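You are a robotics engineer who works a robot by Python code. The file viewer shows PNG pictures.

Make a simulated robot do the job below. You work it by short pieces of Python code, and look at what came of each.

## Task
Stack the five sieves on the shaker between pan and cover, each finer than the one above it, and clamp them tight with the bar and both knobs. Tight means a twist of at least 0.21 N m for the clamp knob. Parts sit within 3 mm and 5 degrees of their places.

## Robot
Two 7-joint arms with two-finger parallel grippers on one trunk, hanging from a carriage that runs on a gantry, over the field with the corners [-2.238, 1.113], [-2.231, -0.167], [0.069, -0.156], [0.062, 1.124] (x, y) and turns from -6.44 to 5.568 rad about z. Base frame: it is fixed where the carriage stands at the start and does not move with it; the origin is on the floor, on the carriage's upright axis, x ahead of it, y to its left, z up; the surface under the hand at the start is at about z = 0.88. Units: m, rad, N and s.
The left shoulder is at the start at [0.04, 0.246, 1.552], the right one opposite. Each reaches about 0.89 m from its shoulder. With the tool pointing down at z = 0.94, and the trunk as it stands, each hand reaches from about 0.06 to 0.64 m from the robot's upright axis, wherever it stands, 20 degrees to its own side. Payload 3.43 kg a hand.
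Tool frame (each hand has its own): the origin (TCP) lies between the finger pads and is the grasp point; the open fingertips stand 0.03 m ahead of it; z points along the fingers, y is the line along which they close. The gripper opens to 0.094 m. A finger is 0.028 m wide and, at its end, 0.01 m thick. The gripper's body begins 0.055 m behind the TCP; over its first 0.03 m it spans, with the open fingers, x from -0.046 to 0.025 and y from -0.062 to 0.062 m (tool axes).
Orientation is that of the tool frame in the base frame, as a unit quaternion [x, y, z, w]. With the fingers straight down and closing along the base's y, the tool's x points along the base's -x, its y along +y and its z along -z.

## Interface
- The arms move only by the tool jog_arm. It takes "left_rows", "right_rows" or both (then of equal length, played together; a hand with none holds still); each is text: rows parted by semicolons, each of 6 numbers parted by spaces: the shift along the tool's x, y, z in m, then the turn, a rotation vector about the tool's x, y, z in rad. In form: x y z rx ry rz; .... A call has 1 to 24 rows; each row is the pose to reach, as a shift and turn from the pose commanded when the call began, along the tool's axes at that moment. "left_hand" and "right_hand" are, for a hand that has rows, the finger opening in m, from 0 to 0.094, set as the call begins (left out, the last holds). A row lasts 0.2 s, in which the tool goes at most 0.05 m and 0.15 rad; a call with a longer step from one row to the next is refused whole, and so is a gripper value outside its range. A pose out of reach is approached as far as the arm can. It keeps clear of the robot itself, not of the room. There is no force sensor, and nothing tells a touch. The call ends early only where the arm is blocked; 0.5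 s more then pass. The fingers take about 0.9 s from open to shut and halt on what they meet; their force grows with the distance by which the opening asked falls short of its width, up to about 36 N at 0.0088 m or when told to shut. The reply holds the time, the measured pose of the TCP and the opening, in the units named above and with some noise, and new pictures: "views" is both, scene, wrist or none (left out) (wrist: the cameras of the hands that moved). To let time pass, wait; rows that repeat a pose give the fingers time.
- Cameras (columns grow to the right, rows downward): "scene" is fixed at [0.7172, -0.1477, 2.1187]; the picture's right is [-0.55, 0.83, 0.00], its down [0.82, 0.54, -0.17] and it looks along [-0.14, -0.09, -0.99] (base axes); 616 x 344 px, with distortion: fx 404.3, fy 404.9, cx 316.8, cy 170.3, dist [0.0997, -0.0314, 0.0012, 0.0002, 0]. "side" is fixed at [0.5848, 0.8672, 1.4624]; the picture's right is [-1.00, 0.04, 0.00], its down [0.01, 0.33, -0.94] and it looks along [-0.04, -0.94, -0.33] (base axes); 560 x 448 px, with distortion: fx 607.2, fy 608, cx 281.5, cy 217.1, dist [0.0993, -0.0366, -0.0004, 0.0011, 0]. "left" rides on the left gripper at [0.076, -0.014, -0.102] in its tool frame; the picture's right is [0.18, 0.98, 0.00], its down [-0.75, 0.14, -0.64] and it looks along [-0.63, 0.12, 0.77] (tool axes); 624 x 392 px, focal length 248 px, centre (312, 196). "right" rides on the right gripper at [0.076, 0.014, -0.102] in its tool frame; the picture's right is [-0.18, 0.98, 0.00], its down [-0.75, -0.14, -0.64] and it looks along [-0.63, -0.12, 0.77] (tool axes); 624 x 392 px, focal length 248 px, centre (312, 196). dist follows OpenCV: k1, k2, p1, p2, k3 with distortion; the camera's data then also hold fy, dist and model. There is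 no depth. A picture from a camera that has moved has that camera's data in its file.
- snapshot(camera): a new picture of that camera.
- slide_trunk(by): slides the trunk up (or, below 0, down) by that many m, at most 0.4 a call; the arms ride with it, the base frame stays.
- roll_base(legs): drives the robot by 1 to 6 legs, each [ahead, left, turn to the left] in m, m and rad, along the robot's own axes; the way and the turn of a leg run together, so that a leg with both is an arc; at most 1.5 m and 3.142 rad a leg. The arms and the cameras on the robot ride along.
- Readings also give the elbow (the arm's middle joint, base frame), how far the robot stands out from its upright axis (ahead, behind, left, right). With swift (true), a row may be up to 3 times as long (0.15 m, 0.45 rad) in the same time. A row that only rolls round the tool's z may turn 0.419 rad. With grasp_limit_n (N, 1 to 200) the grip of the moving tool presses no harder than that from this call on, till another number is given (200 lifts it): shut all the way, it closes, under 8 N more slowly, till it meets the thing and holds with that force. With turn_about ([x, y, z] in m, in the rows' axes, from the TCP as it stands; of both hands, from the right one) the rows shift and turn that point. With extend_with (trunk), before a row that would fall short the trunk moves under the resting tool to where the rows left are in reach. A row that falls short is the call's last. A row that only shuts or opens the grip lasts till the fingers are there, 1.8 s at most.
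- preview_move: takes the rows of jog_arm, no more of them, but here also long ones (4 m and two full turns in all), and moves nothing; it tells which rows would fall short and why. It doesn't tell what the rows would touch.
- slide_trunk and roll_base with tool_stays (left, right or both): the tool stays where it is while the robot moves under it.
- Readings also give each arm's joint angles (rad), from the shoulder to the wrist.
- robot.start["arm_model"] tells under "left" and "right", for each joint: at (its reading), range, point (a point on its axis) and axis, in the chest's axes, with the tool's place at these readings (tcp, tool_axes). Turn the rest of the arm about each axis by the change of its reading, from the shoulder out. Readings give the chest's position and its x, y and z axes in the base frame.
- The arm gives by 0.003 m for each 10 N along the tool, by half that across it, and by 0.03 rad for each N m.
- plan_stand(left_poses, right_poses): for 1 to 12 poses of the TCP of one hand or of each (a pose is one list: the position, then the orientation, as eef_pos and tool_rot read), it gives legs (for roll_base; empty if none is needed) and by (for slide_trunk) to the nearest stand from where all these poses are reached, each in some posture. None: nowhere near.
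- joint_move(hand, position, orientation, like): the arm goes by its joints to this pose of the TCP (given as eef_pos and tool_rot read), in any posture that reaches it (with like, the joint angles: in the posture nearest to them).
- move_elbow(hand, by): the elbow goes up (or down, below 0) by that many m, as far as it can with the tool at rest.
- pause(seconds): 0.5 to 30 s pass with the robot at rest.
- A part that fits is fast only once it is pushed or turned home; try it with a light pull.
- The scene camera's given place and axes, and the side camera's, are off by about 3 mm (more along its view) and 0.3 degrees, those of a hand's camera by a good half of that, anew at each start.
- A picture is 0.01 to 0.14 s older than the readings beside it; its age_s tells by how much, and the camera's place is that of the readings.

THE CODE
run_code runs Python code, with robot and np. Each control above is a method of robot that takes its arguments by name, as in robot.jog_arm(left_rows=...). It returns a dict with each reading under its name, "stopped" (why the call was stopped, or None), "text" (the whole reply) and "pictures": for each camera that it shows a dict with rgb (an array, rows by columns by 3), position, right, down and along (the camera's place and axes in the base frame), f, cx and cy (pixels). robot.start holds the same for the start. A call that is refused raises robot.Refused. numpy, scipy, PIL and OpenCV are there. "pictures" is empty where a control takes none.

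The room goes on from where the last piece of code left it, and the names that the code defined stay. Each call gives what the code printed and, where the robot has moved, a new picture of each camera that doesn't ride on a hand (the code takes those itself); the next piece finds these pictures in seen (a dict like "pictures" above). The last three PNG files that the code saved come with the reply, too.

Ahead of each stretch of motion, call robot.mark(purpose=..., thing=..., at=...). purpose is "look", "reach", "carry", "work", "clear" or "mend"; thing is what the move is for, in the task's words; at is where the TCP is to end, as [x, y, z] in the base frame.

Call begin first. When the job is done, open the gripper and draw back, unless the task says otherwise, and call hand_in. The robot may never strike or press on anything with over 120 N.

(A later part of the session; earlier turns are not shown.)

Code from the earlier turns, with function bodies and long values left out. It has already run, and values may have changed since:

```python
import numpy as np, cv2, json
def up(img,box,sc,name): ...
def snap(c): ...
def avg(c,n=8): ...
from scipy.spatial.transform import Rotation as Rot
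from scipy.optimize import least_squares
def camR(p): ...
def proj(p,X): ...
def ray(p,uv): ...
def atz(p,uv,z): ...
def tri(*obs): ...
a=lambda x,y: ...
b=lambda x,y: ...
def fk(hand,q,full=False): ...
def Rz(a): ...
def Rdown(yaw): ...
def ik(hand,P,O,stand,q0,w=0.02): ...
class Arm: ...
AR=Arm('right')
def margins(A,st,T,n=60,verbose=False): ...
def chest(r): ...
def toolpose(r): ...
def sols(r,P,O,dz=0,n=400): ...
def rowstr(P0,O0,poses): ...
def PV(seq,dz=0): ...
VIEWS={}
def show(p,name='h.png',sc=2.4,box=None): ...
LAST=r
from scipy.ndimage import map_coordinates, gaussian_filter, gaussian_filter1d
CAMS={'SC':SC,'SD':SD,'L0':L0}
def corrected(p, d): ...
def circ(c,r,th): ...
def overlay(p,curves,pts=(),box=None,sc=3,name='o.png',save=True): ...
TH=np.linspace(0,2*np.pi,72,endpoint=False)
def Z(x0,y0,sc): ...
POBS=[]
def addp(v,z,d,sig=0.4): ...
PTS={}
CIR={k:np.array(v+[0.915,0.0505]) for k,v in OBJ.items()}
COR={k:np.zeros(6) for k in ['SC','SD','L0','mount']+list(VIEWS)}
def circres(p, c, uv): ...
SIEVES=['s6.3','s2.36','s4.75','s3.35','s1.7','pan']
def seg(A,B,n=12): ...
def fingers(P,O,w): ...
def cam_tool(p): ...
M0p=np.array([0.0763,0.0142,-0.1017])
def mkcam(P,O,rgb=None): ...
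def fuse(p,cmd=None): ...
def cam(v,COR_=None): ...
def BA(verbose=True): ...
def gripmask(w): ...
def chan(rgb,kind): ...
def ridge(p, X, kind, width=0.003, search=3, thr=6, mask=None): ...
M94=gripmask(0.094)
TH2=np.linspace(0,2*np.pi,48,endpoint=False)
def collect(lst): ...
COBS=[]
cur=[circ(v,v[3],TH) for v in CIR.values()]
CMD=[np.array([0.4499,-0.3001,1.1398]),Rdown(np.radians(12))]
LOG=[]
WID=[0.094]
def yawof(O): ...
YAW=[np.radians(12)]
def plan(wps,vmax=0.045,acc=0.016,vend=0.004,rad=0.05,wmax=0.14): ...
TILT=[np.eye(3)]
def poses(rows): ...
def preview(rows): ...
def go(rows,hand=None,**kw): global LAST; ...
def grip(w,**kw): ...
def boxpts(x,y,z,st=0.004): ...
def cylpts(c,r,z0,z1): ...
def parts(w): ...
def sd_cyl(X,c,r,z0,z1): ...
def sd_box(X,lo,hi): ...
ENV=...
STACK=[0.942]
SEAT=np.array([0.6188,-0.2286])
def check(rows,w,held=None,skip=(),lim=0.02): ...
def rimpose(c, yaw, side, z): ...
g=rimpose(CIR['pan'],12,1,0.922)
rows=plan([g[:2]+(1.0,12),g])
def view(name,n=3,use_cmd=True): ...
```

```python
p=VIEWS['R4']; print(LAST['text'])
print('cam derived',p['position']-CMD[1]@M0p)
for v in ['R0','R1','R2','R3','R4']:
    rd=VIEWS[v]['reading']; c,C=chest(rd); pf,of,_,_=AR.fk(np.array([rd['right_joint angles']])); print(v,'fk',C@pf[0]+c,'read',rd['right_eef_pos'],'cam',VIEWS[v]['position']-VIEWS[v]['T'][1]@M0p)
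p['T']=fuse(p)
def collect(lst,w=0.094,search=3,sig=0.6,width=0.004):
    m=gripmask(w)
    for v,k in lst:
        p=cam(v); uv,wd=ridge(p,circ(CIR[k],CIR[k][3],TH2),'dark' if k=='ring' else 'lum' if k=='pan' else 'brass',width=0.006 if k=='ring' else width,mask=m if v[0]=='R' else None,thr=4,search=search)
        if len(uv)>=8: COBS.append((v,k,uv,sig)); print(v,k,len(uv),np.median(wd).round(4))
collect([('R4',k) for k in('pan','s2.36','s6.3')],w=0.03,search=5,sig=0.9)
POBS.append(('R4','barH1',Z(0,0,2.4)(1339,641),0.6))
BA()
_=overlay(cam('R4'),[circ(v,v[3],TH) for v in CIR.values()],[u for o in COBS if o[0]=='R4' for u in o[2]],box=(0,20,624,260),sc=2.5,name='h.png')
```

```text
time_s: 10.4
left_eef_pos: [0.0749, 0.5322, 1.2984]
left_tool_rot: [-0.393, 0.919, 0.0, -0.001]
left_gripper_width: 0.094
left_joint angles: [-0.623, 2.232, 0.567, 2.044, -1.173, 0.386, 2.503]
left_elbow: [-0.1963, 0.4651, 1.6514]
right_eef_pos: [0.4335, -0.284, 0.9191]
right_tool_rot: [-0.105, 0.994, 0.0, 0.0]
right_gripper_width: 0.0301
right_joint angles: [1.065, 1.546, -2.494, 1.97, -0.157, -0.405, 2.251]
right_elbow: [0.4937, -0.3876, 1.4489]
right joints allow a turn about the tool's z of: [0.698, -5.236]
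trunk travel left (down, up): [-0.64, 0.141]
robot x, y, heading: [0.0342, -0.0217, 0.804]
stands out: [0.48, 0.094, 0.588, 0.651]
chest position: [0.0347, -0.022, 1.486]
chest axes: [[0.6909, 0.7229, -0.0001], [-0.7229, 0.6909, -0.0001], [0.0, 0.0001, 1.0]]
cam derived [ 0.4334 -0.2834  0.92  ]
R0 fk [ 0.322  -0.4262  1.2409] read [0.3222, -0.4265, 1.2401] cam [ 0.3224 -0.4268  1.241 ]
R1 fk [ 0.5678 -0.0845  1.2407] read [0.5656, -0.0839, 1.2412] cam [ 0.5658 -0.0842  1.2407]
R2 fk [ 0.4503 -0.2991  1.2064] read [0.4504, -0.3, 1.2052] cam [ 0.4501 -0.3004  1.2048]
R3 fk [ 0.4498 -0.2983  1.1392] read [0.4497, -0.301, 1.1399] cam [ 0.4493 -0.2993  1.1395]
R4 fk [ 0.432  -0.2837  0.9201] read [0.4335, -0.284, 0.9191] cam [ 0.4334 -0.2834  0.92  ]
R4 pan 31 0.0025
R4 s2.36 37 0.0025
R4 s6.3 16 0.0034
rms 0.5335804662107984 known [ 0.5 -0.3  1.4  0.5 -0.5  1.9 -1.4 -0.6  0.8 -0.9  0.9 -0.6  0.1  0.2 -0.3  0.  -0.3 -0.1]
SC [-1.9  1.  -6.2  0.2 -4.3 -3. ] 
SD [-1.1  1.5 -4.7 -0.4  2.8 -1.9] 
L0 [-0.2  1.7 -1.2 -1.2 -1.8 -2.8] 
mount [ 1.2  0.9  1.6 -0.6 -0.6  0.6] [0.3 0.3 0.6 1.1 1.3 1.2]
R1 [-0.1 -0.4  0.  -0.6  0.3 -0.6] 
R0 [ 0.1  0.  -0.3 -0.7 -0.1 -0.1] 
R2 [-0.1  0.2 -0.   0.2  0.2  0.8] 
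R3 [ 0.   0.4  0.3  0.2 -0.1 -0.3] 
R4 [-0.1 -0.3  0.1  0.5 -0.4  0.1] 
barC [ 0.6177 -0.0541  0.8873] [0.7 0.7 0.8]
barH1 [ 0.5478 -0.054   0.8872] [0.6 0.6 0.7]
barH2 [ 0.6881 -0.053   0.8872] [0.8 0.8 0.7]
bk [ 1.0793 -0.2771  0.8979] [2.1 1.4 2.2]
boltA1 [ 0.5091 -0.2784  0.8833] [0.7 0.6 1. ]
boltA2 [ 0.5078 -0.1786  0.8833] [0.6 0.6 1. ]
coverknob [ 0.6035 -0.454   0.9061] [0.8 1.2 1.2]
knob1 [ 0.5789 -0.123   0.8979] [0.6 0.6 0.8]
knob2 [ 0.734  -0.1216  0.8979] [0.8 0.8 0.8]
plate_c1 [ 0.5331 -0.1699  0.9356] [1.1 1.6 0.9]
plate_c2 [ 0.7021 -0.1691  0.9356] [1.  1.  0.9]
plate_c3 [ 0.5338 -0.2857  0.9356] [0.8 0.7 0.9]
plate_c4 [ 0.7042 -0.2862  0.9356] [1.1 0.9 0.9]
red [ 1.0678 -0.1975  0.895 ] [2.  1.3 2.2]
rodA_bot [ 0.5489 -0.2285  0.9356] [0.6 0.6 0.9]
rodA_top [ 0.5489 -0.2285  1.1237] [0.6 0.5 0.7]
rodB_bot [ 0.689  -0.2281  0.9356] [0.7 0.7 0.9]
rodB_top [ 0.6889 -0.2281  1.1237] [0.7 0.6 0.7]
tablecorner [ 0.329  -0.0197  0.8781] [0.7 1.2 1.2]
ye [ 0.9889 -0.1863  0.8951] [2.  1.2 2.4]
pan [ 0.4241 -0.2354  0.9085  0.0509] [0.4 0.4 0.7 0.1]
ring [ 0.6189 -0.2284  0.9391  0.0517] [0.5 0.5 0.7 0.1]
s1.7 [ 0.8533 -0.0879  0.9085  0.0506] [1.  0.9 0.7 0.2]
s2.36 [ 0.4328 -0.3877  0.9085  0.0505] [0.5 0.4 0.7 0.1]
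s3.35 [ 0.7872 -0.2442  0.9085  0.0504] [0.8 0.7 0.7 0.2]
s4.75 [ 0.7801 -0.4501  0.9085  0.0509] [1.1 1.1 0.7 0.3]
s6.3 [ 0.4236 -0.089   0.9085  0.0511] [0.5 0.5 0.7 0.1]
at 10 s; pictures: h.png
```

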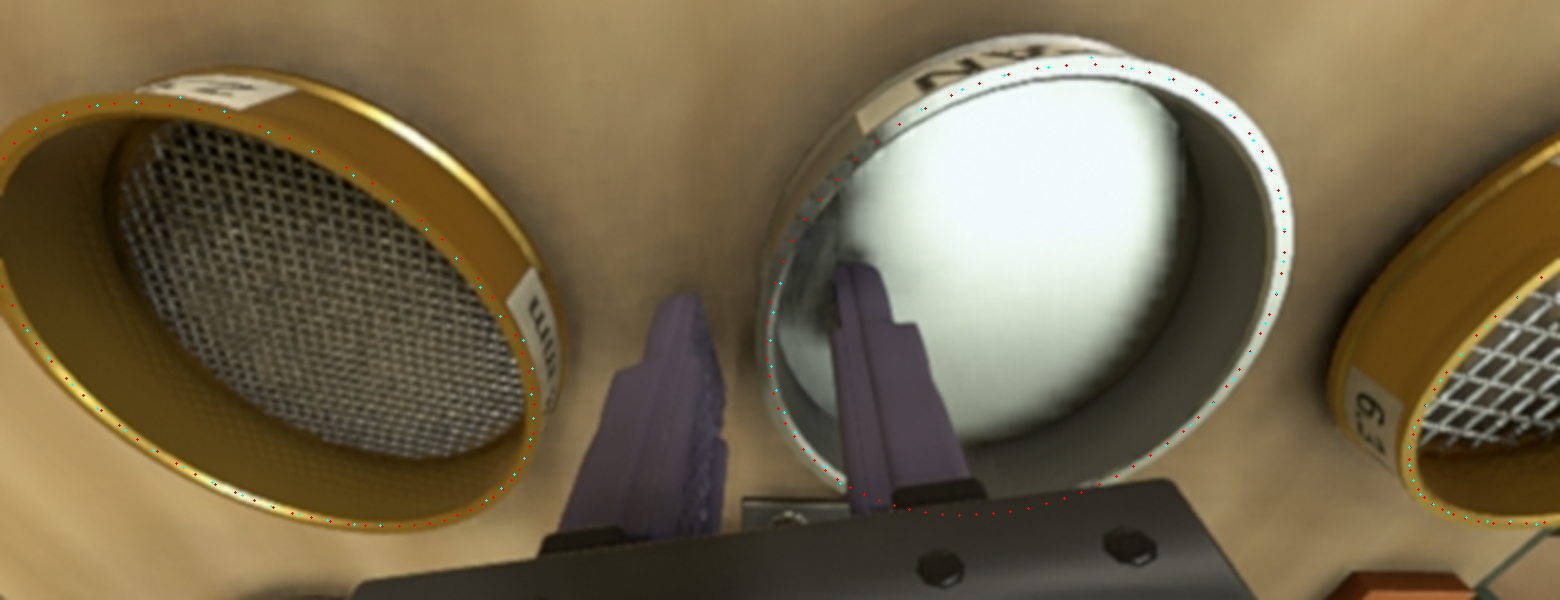

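```python
CMD[0]=np.array([0.4334,-0.2838,0.9196])
robot.mark(purpose="reach",thing="pan",at=[float(x) for x in CMD[0]])
grip(0.0)
view('R5')
def fit_held(v,kind,c0,w,r=0.0508,free_r=False,tilt=True,name='h.png',search=(6,3)):
    # rim of the held part in the tool frame: centre and lean
    p=dict(cam('tool')); p['rgb']=VIEWS[v]['rgb']; m=gripmask(w); x=np.r_[c0,0,0.]
    th=np.linspace(0,2*np.pi,120,endpoint=False)
    def curve(x,th): return circ([0,0,0],r,th)@Rot.from_rotvec([x[3],x[4],0]).as_matrix().T+x[:3]
    for se in search:
        uv,wd=ridge(p,curve(x,th),kind,width=0.003,mask=m,thr=3,search=se)
        def f(x):
            Rm=Rot.from_rotvec([x[3],x[4],0]).as_matrix(); q=dict(p); q['position']=Rm.T@(p['position']-x[:3])
            for k in('right','down','along'): q[k]=Rm.T@p[k]
            return np.r_[circres(q,[0,0,0,r],uv)/0.5,x[3:]/(0.1 if tilt else 1e-4)]
        s=least_squares(f,x,loss='cauchy',x_scale=1e-3); x=s.x
    sd=np.sqrt(np.diag(np.linalg.inv(s.jac.T@s.jac)))
    print('held centre',x[:3],'lean',x[3:],'sd',(sd*1000).round(1),'n',len(uv),'med res',np.median(np.abs(f(x)))*0.5)
    overlay(p,[curve(x,th)],uv,box=(60,0,560,260),sc=3,name=name); return x
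h0=fit_held('R5','lum',[0,0.05,0.0115],0.005)
HELD=lambda side,zr:cylpts((0,side*0.05),0.053,zr,zr+0.031)
g2=rimpose(SEAT,12,1,0.9196+0.058+0.014)
rows=plan([(0.4334,-0.2838,0.995,12,0.04),(0.50,-0.375,1.005,12,0.06),(0.625,-0.375,1.005,12,0.05),(g2[0],g2[1],1.0,12,0.012),g2]); check(rows,0.005,HELD(1,0.011),skip=('pan',)); print(rows,preview(rows))
```

```text
t 11.1 n 1 pos [ 0.4336 -0.2839  0.919 ] err mm [ 0.2 -0.1 -0.6] mrad [ 0.   0.  -1.2] w 0.0042 q [1.065, 1.546, -2.494, 1.97, -0.157, -0.405, 2.251] stopped None
held centre [-0.0002  0.0493  0.0098] lean [-0.0038  0.001 ] sd [0.2 0.3 0.7 8.4 4.2] n 60 med res 0.1160483896975874
13 rows; ['fingers-table 11.6mm @0.0', 'fingers-stack 19.6mm @13.0', 'held-rodA 13.0mm @13.0', 'held-rodB 13.1mm @13.0', 'held-shaker 13.6mm @13.0', 'held-table -0.4mm @0.0', 'held-stack 7.6mm @13.0']
[[ 0.4334 -0.2838  0.9298  0.2094]
 [ 0.4334 -0.2838  0.9545  0.2094]
 [ 0.4383 -0.2905  0.9839  0.2094]
 [ 0.4534 -0.3111  0.9977  0.2094]
 [ 0.4786 -0.3434  1.0015  0.2094]
 [ 0.5142 -0.3669  1.0041  0.2094]
 [ 0.5561 -0.3749  1.005   0.2094]
 [ 0.5962 -0.3722  1.0049  0.2094]
 [ 0.6197 -0.3546  1.0039  0.2094]
 [ 0.6273 -0.3234  1.0023  0.2094]
 [ 0.6284 -0.2978  1.001   0.2094]
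 [ 0.6292 -0.2812  0.9986  0.2094]
 [ 0.6293 -0.278   0.9916  0.2094]] every row is in reach
at 11 s; pictures: scene, side, h.png
```

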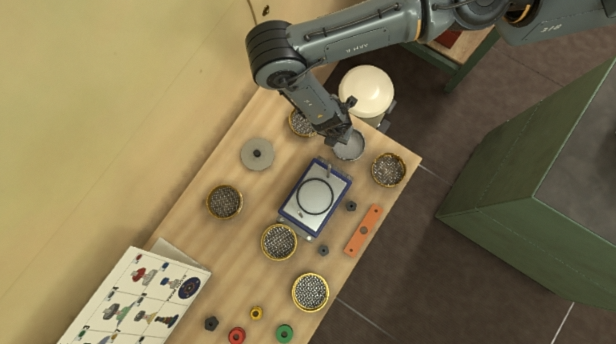

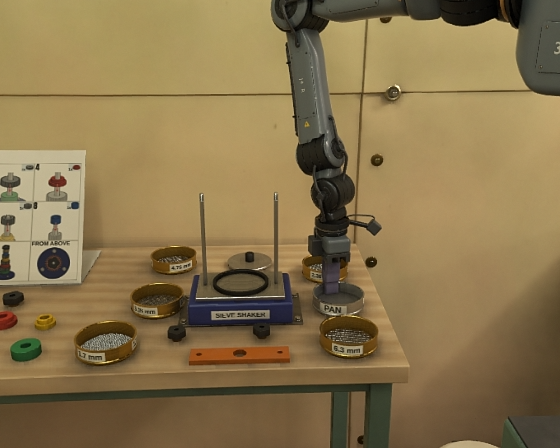

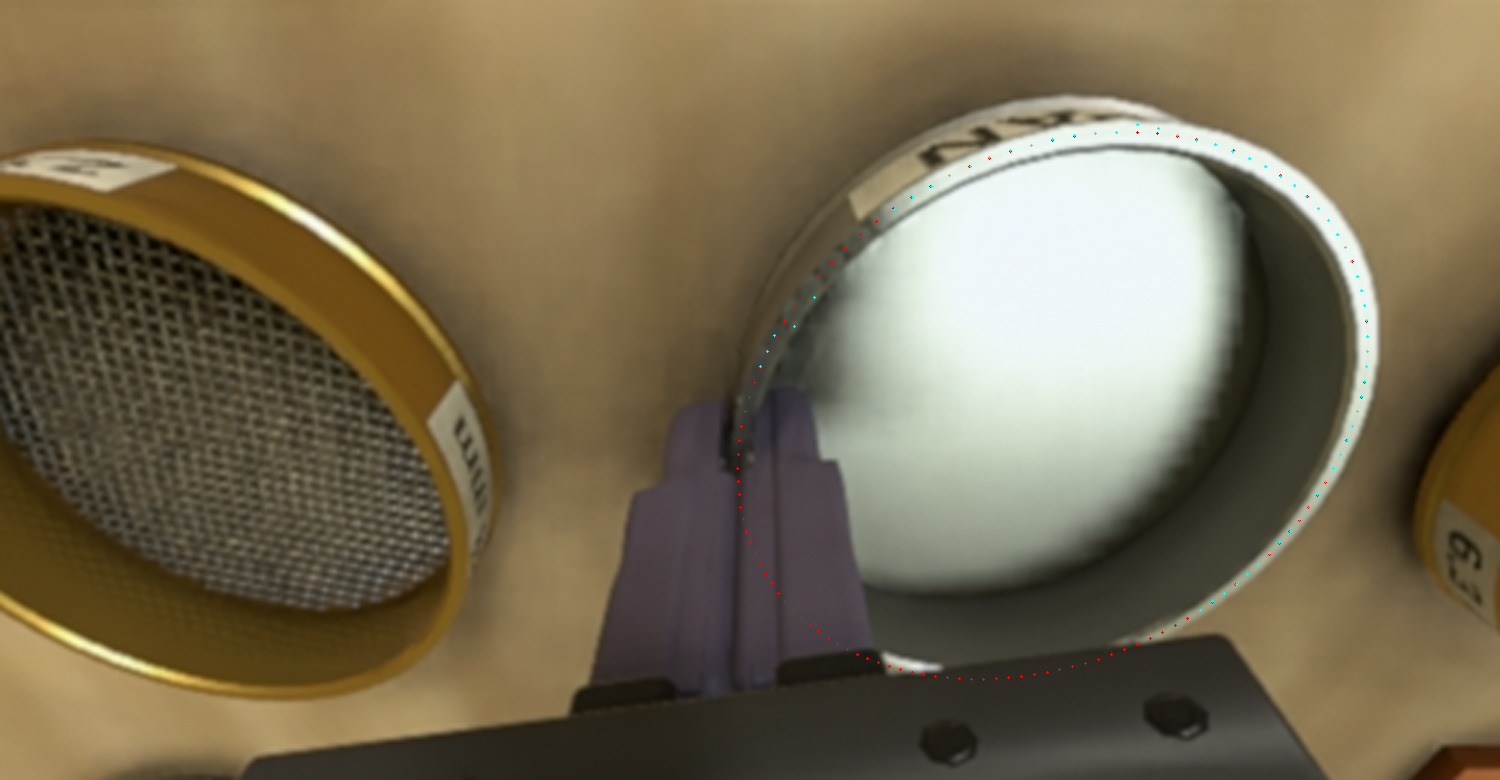

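```python
def place_xy(c,yaw,h): return np.array(c[:2])-(Rdown(np.radians(yaw))@np.array([h[0],h[1],0]))[:2]
SEAT=CIR['ring'][:2].copy()
xy=place_xy(SEAT,12,[-0.0002,0.0495])
rows=plan([(0.4334,-0.2838,0.995,12,0.04),(0.50,-0.375,1.005,12,0.06),(0.625,-0.375,1.005,12,0.05),(xy[0],xy[1],1.0,12,0.012),(xy[0],xy[1],0.991,12)],vmax=0.04,acc=0.014)
robot.mark(purpose="carry",thing="pan",at=[float(xy[0]),float(xy[1]),0.978])
go(rows)
view('R6'); print(VIEWS['R6']['position']-CMD[1]@M0p)
h=fit_held('R6','lum',h0[:3],0.005)
def side(box=(180,180,300,320),sc=8,curves=(),name='s.png'):
    p=corrected(avg('side',4),COR['SD']); overlay(p,list(curves),box=box,sc=sc,name=name); return p
S6=side(box=(185,225,300,315),sc=11)
```

```text
t 14.4 n 14 pos [ 0.6303 -0.2799  0.9944] err mm [ 1.3 -3.   3.4] mrad [-2.  -0.2 -1.2] w 0.0042 q [0.962, 1.644, -1.824, 1.667, -0.71, -0.031, 2.171] stopped None
[ 0.6297 -0.2792  0.9946]
held centre [-0.0001  0.0493  0.0097] lean [0.0007 0.0011] sd [ 0.3  0.6  1.3 11.9  8.1] n 54 med res 0.09626419826100432
at 14 s; pictures: scene, side, h.png, s.png
```

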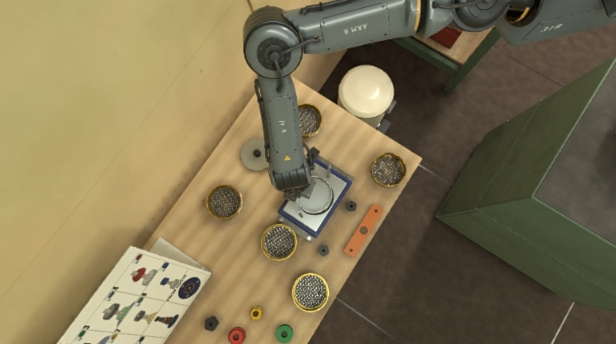

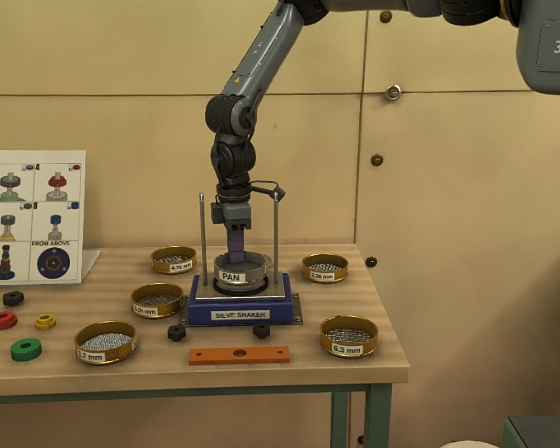

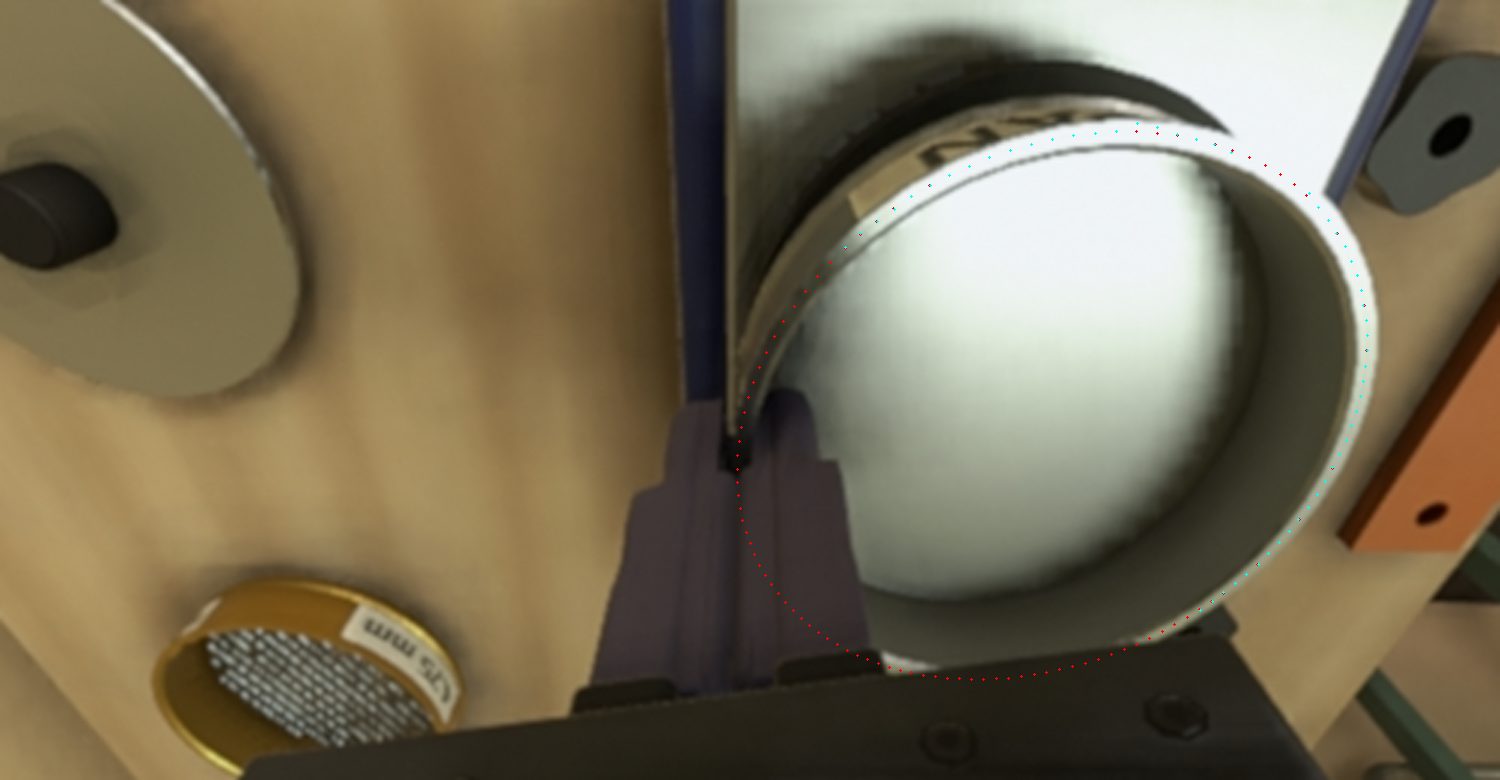

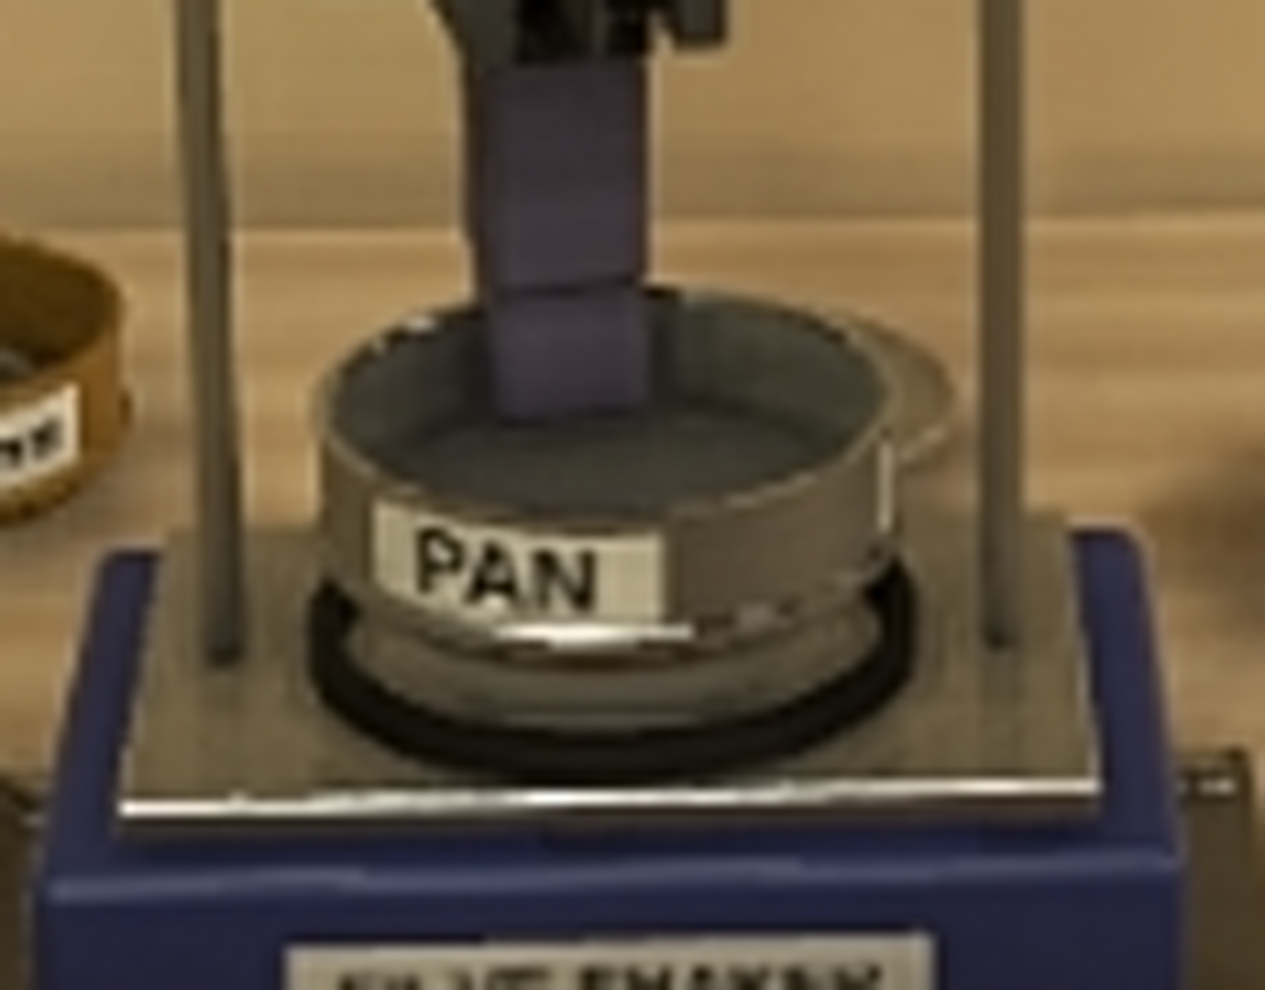

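```python
print(LAST['text'])
VIEWS['R6']['T']=fuse(VIEWS['R6']); print(VIEWS['R6']['T'][0])
def edges_env():
    c=[PTS[k] for k in('plate_c1','plate_c2','plate_c4','plate_c3')]
    return [seg(c[i],c[(i+1)%4],60) for i in range(4)]+[np.array(list(PTS.values()))]+[seg(PTS['rodA_bot'],PTS['rodA_top'],40),seg(PTS['rodB_bot'],PTS['rodB_top'],40)]
_=overlay(cam('R6'),[circ(CIR['ring']*[1,1,0,1]+[0,0,0.9356,0],0.0545,TH),circ(CIR['s4.75'],0.0508,TH)]+edges_env(),box=(0,0,624,260),sc=2.5,name='h.png')
_=overlay(cam('R6'),edges_env(),box=(470,0,624,230),sc=5,name='a.png')
```

```text
time_s: 14.4
left_eef_pos: [0.0749, 0.5323, 1.2984]
left_tool_rot: [-0.393, 0.919, 0.0, -0.001]
left_gripper_width: 0.094
left_joint angles: [-0.628, 2.231, 0.569, 2.044, -1.173, 0.382, 2.503]
left_elbow: [-0.195, 0.4623, 1.6499]
right_eef_pos: [0.6303, -0.2799, 0.9944]
right_tool_rot: [-0.104, 0.995, -0.001, 0.0]
right_gripper_width: 0.0042
right_joint angles: [0.962, 1.644, -1.824, 1.667, -0.71, -0.031, 2.171]
right_elbow: [0.4866, -0.3964, 1.4767]
right joints allow a turn about the tool's z of: [0.873, -5.061]
trunk travel left (down, up): [-0.639, 0.142]
robot x, y, heading: [0.0342, -0.0216, 0.804]
stands out: [0.48, 0.094, 0.588, 0.662]
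chest position: [0.0344, -0.0217, 1.4864]
chest axes: [[0.6909, 0.7229, -0.0001], [-0.7229, 0.6909, 0.0], [0.0001, 0.0, 1.0]]
[ 0.63   -0.2797  0.9945]
at 14 s; pictures: h.png, a.png
```

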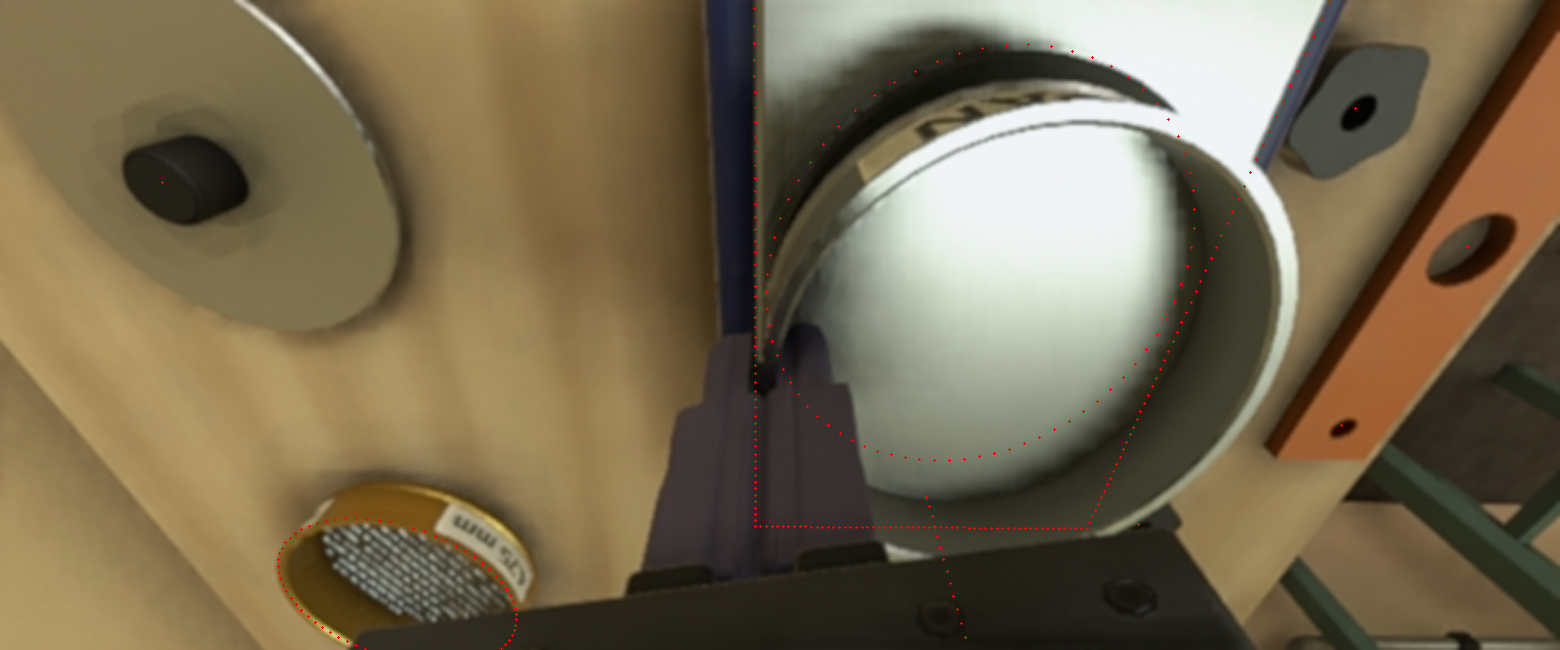

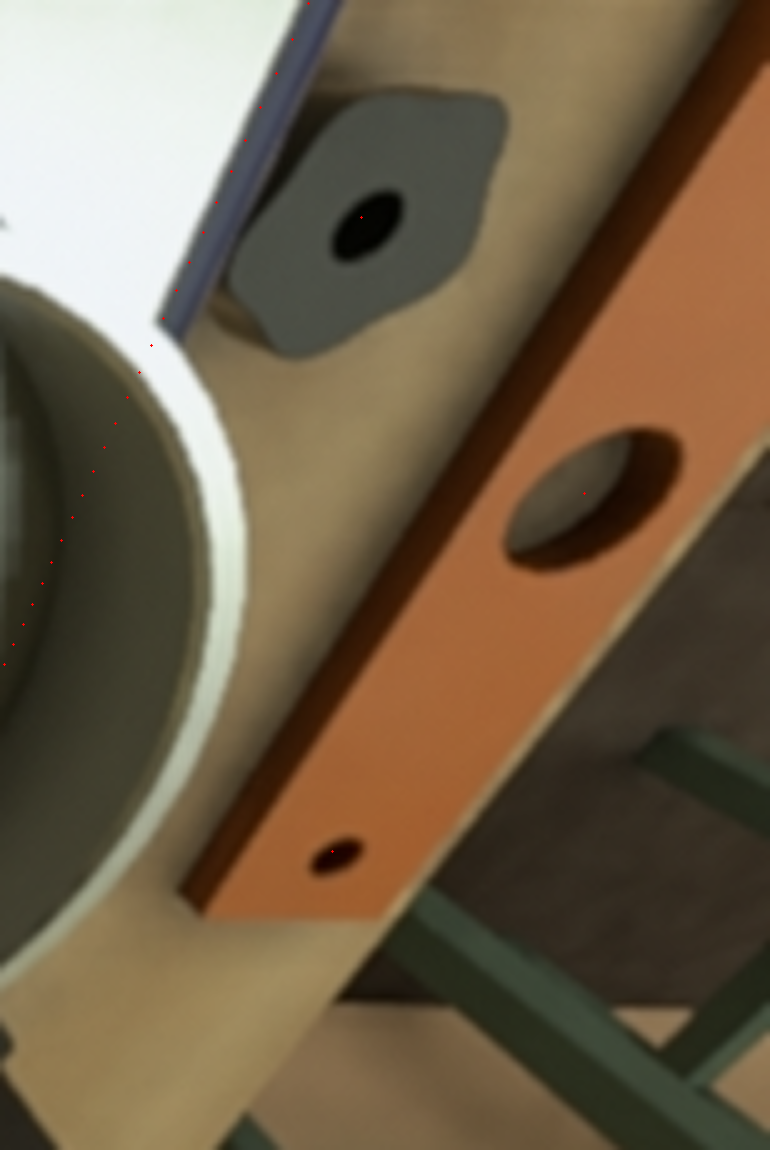

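```python
addp('R6',Z(470,0,5),dict(knob1=(368,226),barC=(593,501,.8),barH2=(337,857)),0.5)
addp('R6',Z(0,0,2.5),dict(coverknob=(161,186,1.0)))
collect([('R6','s4.75')],w=0.005,search=3,sig=0.8,width=0.003)
BA()
Pn=VIEWS['R6']['T'][0]+COR['R6'][:3]; On=Rot.from_rotvec(COR['R6'][3:]).as_matrix()@VIEWS['R6']['T'][1]
h=fit_held('R6','lum',h0[:3],0.005,tilt=False)
cpan=Pn+On@h[:3]; print('pan rim now',cpan,'seat',CIR['ring'])
p=corrected(S6,np.zeros(6)); p=corrected(dict(CAMS['SD'],rgb=S6['rgb']),COR['SD'])
_=overlay(p,[circ(cpan,0.0523,TH),circ(cpan-[0,0,0.024],0.0523,TH),circ(list(CIR['ring'][:2])+[0.9356],0.0545,TH),circ(list(CIR['ring'][:2])+[0.9416],0.049,TH)],box=(195,240,290,305),sc=15,name='s.png')
```

```text
rms 0.5375075029978864 known [ 0.5 -0.3  1.3  0.5 -0.4  2.  -1.4 -0.5  1.  -0.8  1.  -0.5  0.1  0.1 -0.3  0.  -0.2 -0. ]
SC [-1.6  0.9 -6.8 -0.1 -4.5 -3.6] 
SD [-0.9  1.5 -4.8 -0.2  2.5 -1.7] 
L0 [-0.2  1.8 -1.2 -1.3 -1.6 -3.1] 
mount [ 1.2  0.7  1.7 -1.5 -0.1  0.1] [0.3 0.3 0.5 1.1 1.2 1.1]
R1 [-0.1 -0.3  0.1 -0.6  0.2 -0.6] 
R0 [ 0.1  0.  -0.2 -0.6 -0.3 -0.1] 
R2 [-0.2  0.2  0.1  0.4  0.2  0.8] 
R3 [ 0.1  0.4  0.4  0.3 -0.1 -0.4] 
R4 [ 0.1 -0.2  0.2  0.6 -0.4  0.1] 
R6 [-0.3 -0.2 -0.4 -0.6  0.2  0.2] 
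barC [ 0.6179 -0.0537  0.8876] [0.6 0.6 0.7]
barH1 [ 0.5479 -0.0538  0.8875] [0.5 0.6 0.7]
barH2 [ 0.6882 -0.0526  0.8876] [0.7 0.7 0.7]
bk [ 1.0797 -0.2765  0.8981] [2.1 1.3 2.2]
boltA1 [ 0.5093 -0.2782  0.8835] [0.7 0.6 1. ]
boltA2 [ 0.5079 -0.1784  0.8835] [0.6 0.6 0.9]
coverknob [ 0.604  -0.4538  0.9065] [0.7 1.  1.1]
knob1 [ 0.5792 -0.1226  0.8983] [0.5 0.5 0.7]
knob2 [ 0.7342 -0.1212  0.8983] [0.7 0.7 0.7]
plate_c1 [ 0.5332 -0.1696  0.9358] [1.1 1.6 0.9]
plate_c2 [ 0.7023 -0.1687  0.9358] [0.9 0.9 0.9]
plate_c3 [ 0.534  -0.2855  0.9358] [0.8 0.7 0.9]
plate_c4 [ 0.7044 -0.2858  0.9358] [1.  0.9 0.9]
red [ 1.0682 -0.1969  0.8952] [2.  1.2 2.2]
rodA_bot [ 0.549  -0.2283  0.9358] [0.6 0.6 0.9]
rodA_top [ 0.549  -0.2283  1.1238] [0.5 0.5 0.6]
rodB_bot [ 0.6891 -0.2279  0.9358] [0.7 0.6 0.9]
rodB_top [ 0.6891 -0.2278  1.1237] [0.6 0.6 0.6]
tablecorner [ 0.3292 -0.0196  0.8782] [0.7 1.2 1.1]
ye [ 0.9892 -0.1857  0.8953] [2.  1.2 2.4]
pan [ 0.4242 -0.2353  0.9085  0.0509] [0.4 0.4 0.7 0.1]
ring [ 0.6191 -0.2282  0.9393  0.0517] [0.5 0.4 0.7 0.1]
s1.7 [ 0.8536 -0.0874  0.9085  0.0506] [0.9 0.9 0.7 0.2]
s2.36 [ 0.4331 -0.3876  0.9086  0.0505] [0.5 0.4 0.7 0.1]
s3.35 [ 0.7876 -0.2438  0.9085  0.0504] [0.7 0.7 0.7 0.2]
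s4.75 [ 0.7805 -0.4497  0.9085  0.0509] [1.1 1.  0.7 0.3]
s6.3 [ 0.4236 -0.0889  0.9085  0.0511] [0.5 0.5 0.7 0.1]
held centre [-0.      0.0493  0.0098] lean [-0. -0.] sd [0.1 0.2 0.2 0.1 0.1] n 54 med res 0.11324677497338022
pan rim now [ 0.6195 -0.2317  0.9841] seat [ 0.6191 -0.2282  0.9393  0.0517]
at 14 s; pictures: h.png, s.png
```

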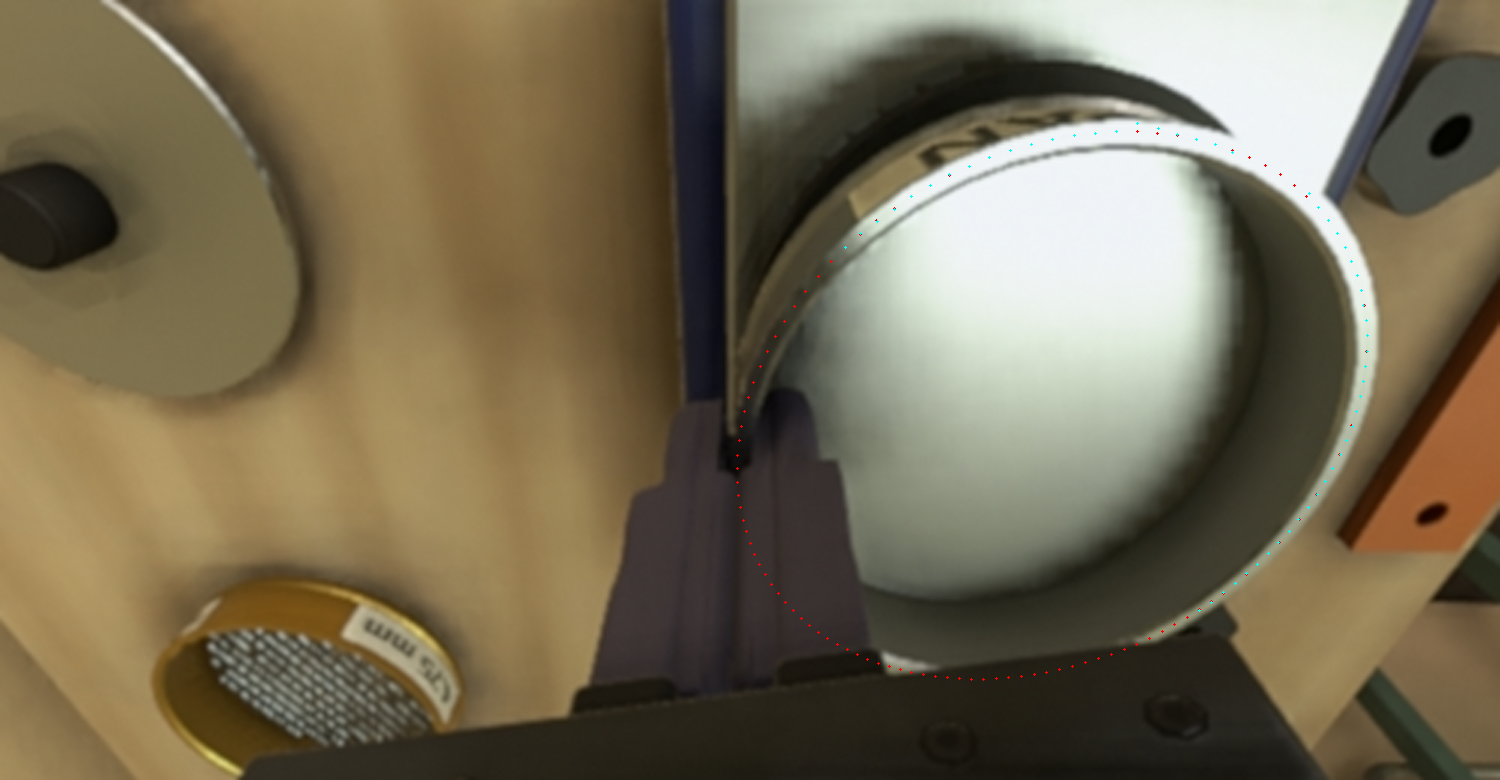

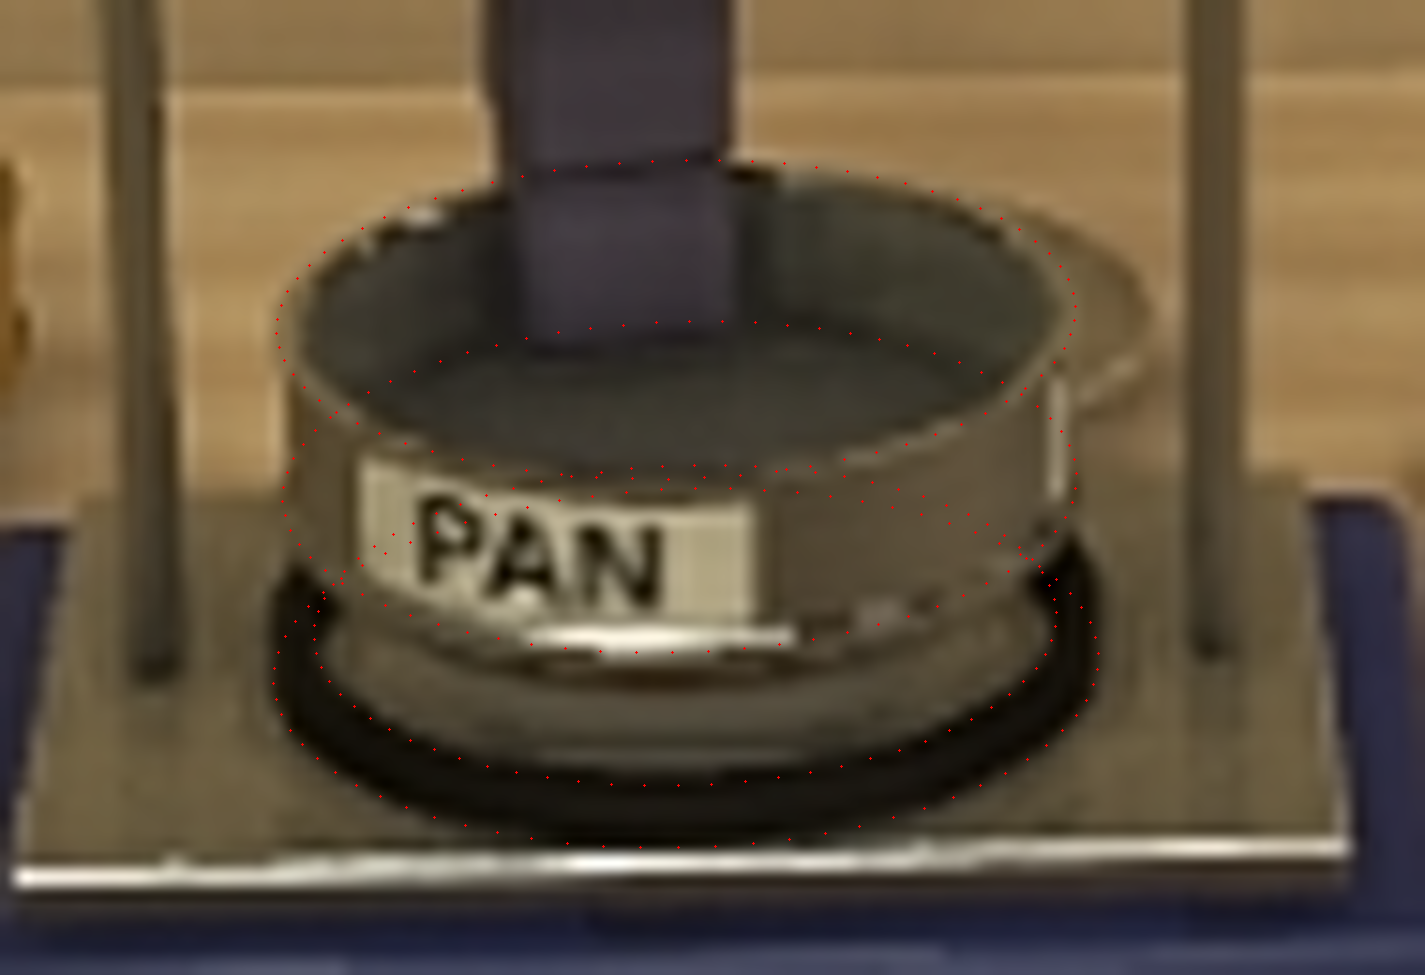

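```python
SEAT=CIR['ring'][:2].copy()
CMD[0]=Pn.copy()
xy=place_xy(SEAT,12,[0,0.0493]); print(xy)
rows=np.array([[xy[0],xy[1],z,YAW[0]] for z in(0.990,0.985,0.981,0.978,0.9768)])
robot.mark(purpose="carry",thing="pan",at=[float(xy[0]),float(xy[1]),0.977])
go(rows)
view('R7',use_cmd=False); print(VIEWS['R7']['T'][0])
h=fit_held('R7','lum',h0[:3],0.005)
def stackcurves(zs): return [circ(list(SEAT)+[z],0.0523,TH) for z in zs]
S7=side(box=(195,240,290,305),sc=15,curves=stackcurves([0.968]))
```

```text
[ 0.6294 -0.2764]
t 15.4 n 5 pos [ 0.6306 -0.2758  0.9794] err mm [1.2 0.6 2.6] mrad [ 0.   0.  -1.2] w 0.0042 q [0.941, 1.604, -1.838, 1.637, -0.675, -0.031, 2.183] stopped None
[ 0.6302 -0.2754  0.9801]
held centre [0.     0.0493 0.0097] lean [-0.0007  0.    ] sd [ 0.3  0.7  1.4 12.9  8.2] n 52 med res 0.1218949295542612
at 15 s; pictures: scene, side, h.png, s.png
```

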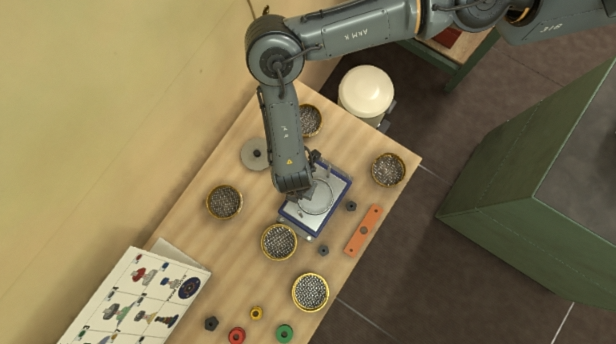

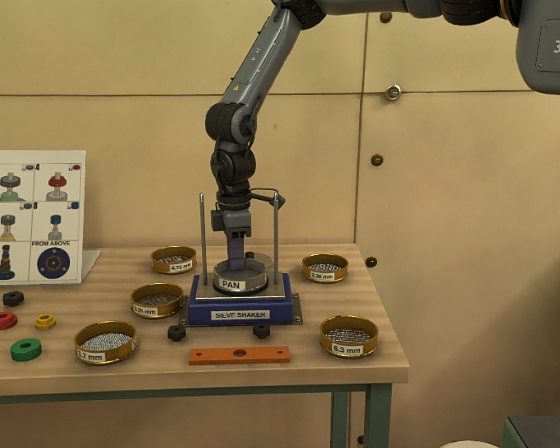

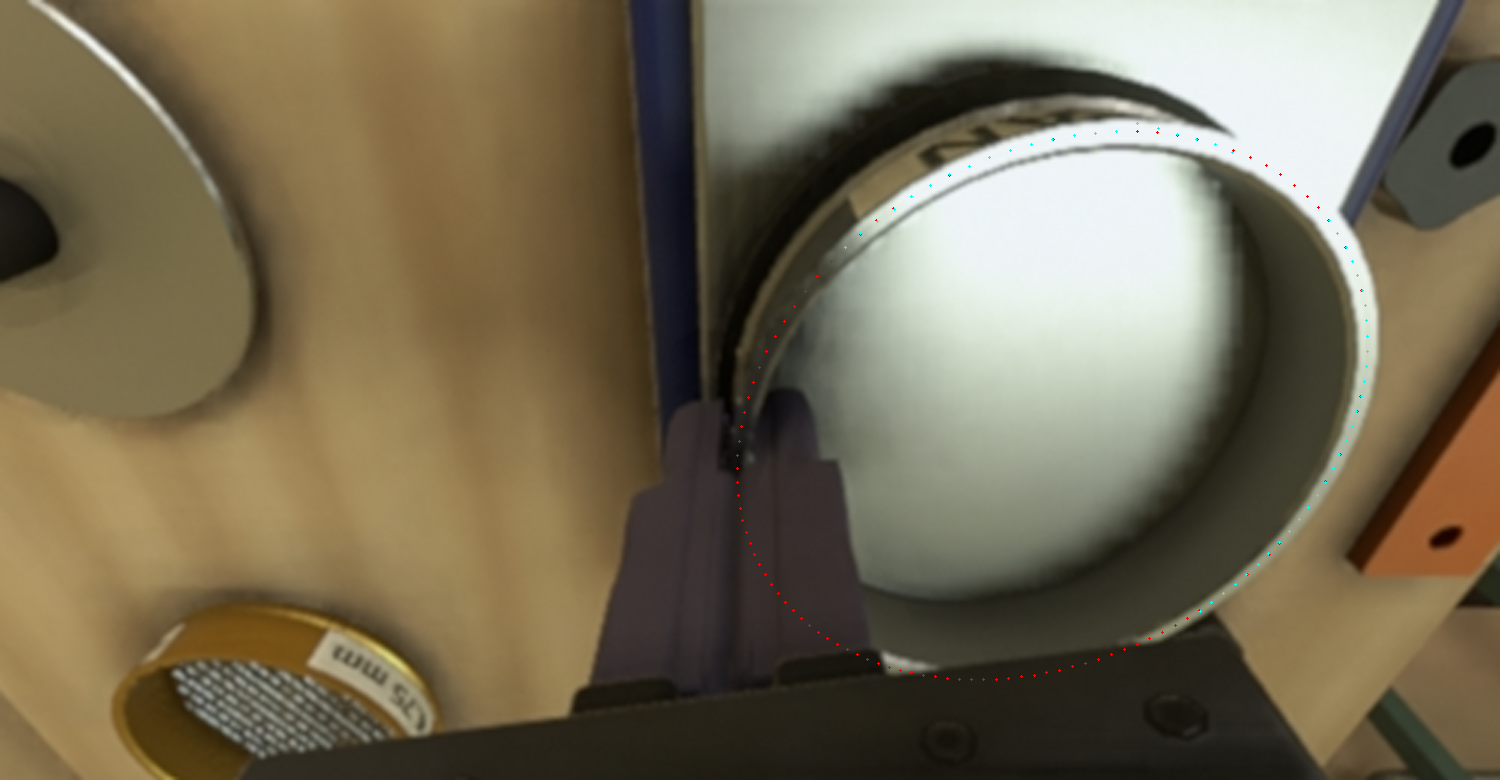

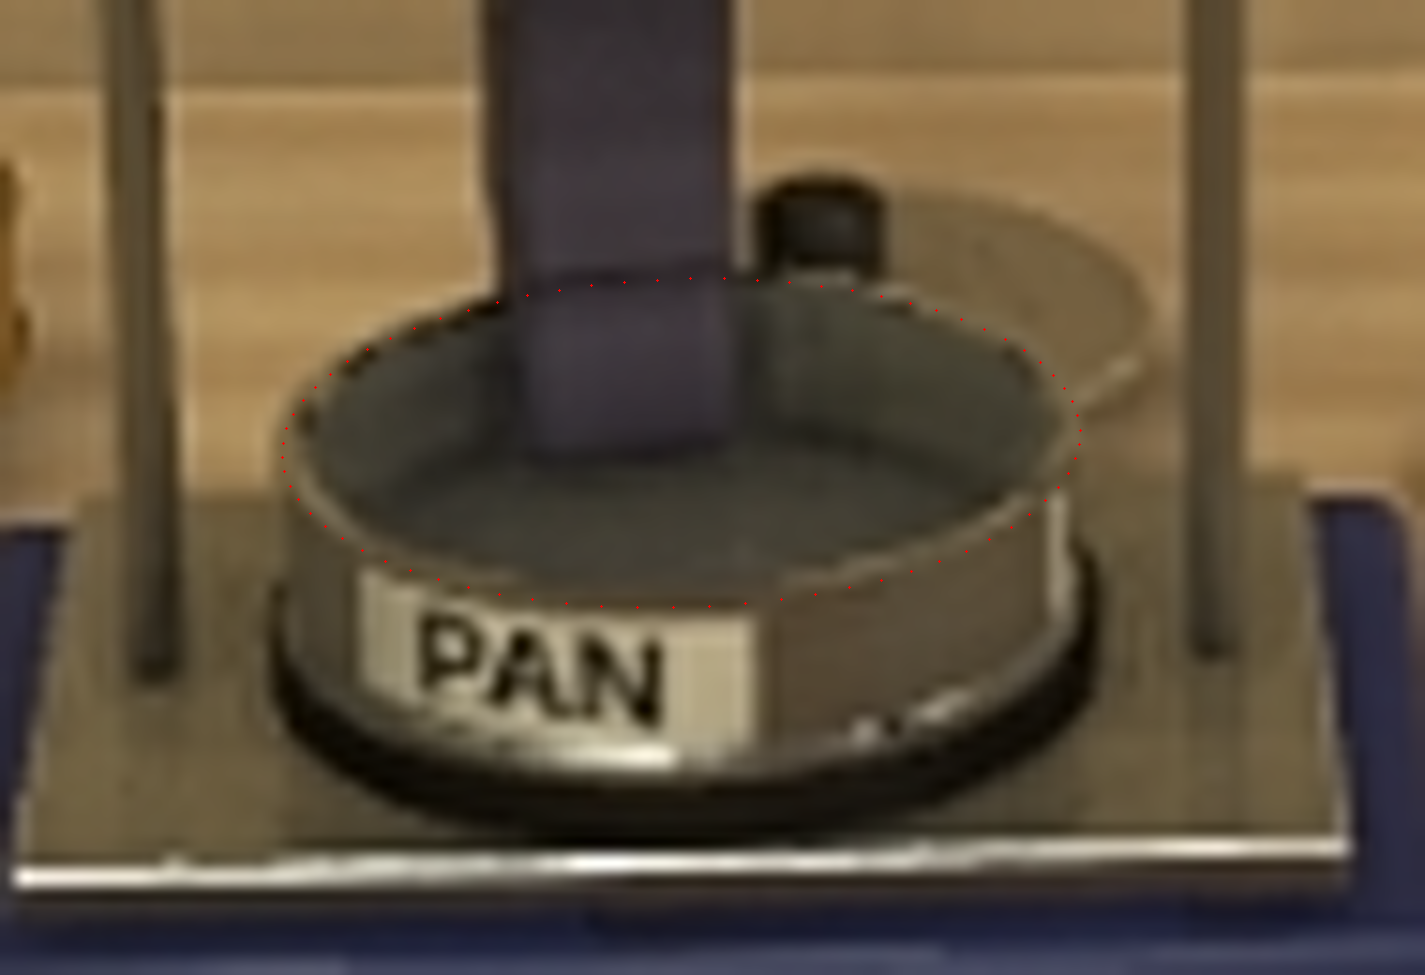

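```python
robot.mark(purpose="clear",thing="pan",at=[float(x) for x in CMD[0]])
grip(0.026)
view('R8',use_cmd=False); print(VIEWS['R8']['T'][0])
def world_rim(v,kind,c0,w,**kw):
    h=fit_held(v,kind,c0,w,**kw); P,O=VIEWS[v]['T']; c=P+O@h[:3]; print('rim in base',c,'off seat mm',((c[:2]-SEAT)*1000).round(1)); return c
cp=world_rim('R8','lum',h0[:3],0.026,tilt=False)
del ENV['pan']; STACK[0]=0.970
def rimpose(c,yaw,side,z):
    y=np.radians(yaw); return (c[0]+side*0.0495*np.sin(y),c[1]-side*0.0495*np.cos(y),z,yaw)
g=rimpose(CIR['s1.7'],65,-1,0.921); print(g)
rows=plan([(CMD[0][0]-0.005,CMD[0][1],1.10,8,0.05),(0.64,-0.13,1.11,15,0.07),(g[0],g[1],1.05,65,0.08),g]); check(rows,0.03,skip=('stack',)); print(rows,preview(rows))
```

```text
t 16.4 n 1 pos [ 0.6313 -0.2806  0.9778] err mm [ 1.9 -4.2  1. ] mrad [-4.2  1.6 -1.2] w 0.0258 q [0.937, 1.6, -1.841, 1.628, -0.668, -0.028, 2.182] stopped None
[ 0.631  -0.2803  0.9785]
held centre [ 0.003   0.0506 -0.0037] lean [ 0. -0.] sd [0.2 0.2 0.9 0.1 0.1] n 25 med res 0.3068840172991411
rim in base [ 0.6177 -0.2314  0.982 ] off seat mm [-1.5 -3.2]
(np.float64(0.8086904963735003), np.float64(-0.0665161449420302), 0.921, 65)
17 rows; ['fingers-shaker 10.8mm @0.0', 'fingers-table 13.0mm @17.0', 'fingers-s1.7 -19.0mm @17.0', 'body-rodB 18.2mm @0.0']
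[[ 0.6289 -0.2764  0.9876  0.2033]
 [ 0.6279 -0.2764  1.0142  0.1883]
 [ 0.6262 -0.2762  1.0553  0.1651]
 [ 0.6262 -0.2646  1.0877  0.1569]
 [ 0.6289 -0.2344  1.1025  0.1749]
 [ 0.6338 -0.1905  1.1058  0.2128]
 [ 0.6488 -0.1488  1.1044  0.3006]
 [ 0.6743 -0.1214  1.0973  0.4378]
 [ 0.7009 -0.1071  1.0884  0.5766]
 [ 0.7277 -0.097   1.0788  0.7154]
 [ 0.7545 -0.0869  1.068   0.8542]
 [ 0.7813 -0.0768  1.0482  0.993 ]
 [ 0.8027 -0.0688  1.0117  1.1036]
 [ 0.8086 -0.0666  0.9754  1.1339]
 [ 0.8087 -0.0665  0.9478  1.1345]
 [ 0.8087 -0.0665  0.9297  1.1345]
 [ 0.8087 -0.0665  0.921   1.1345]] every row is in reach
at 16 s; pictures: scene, side, h.png
```

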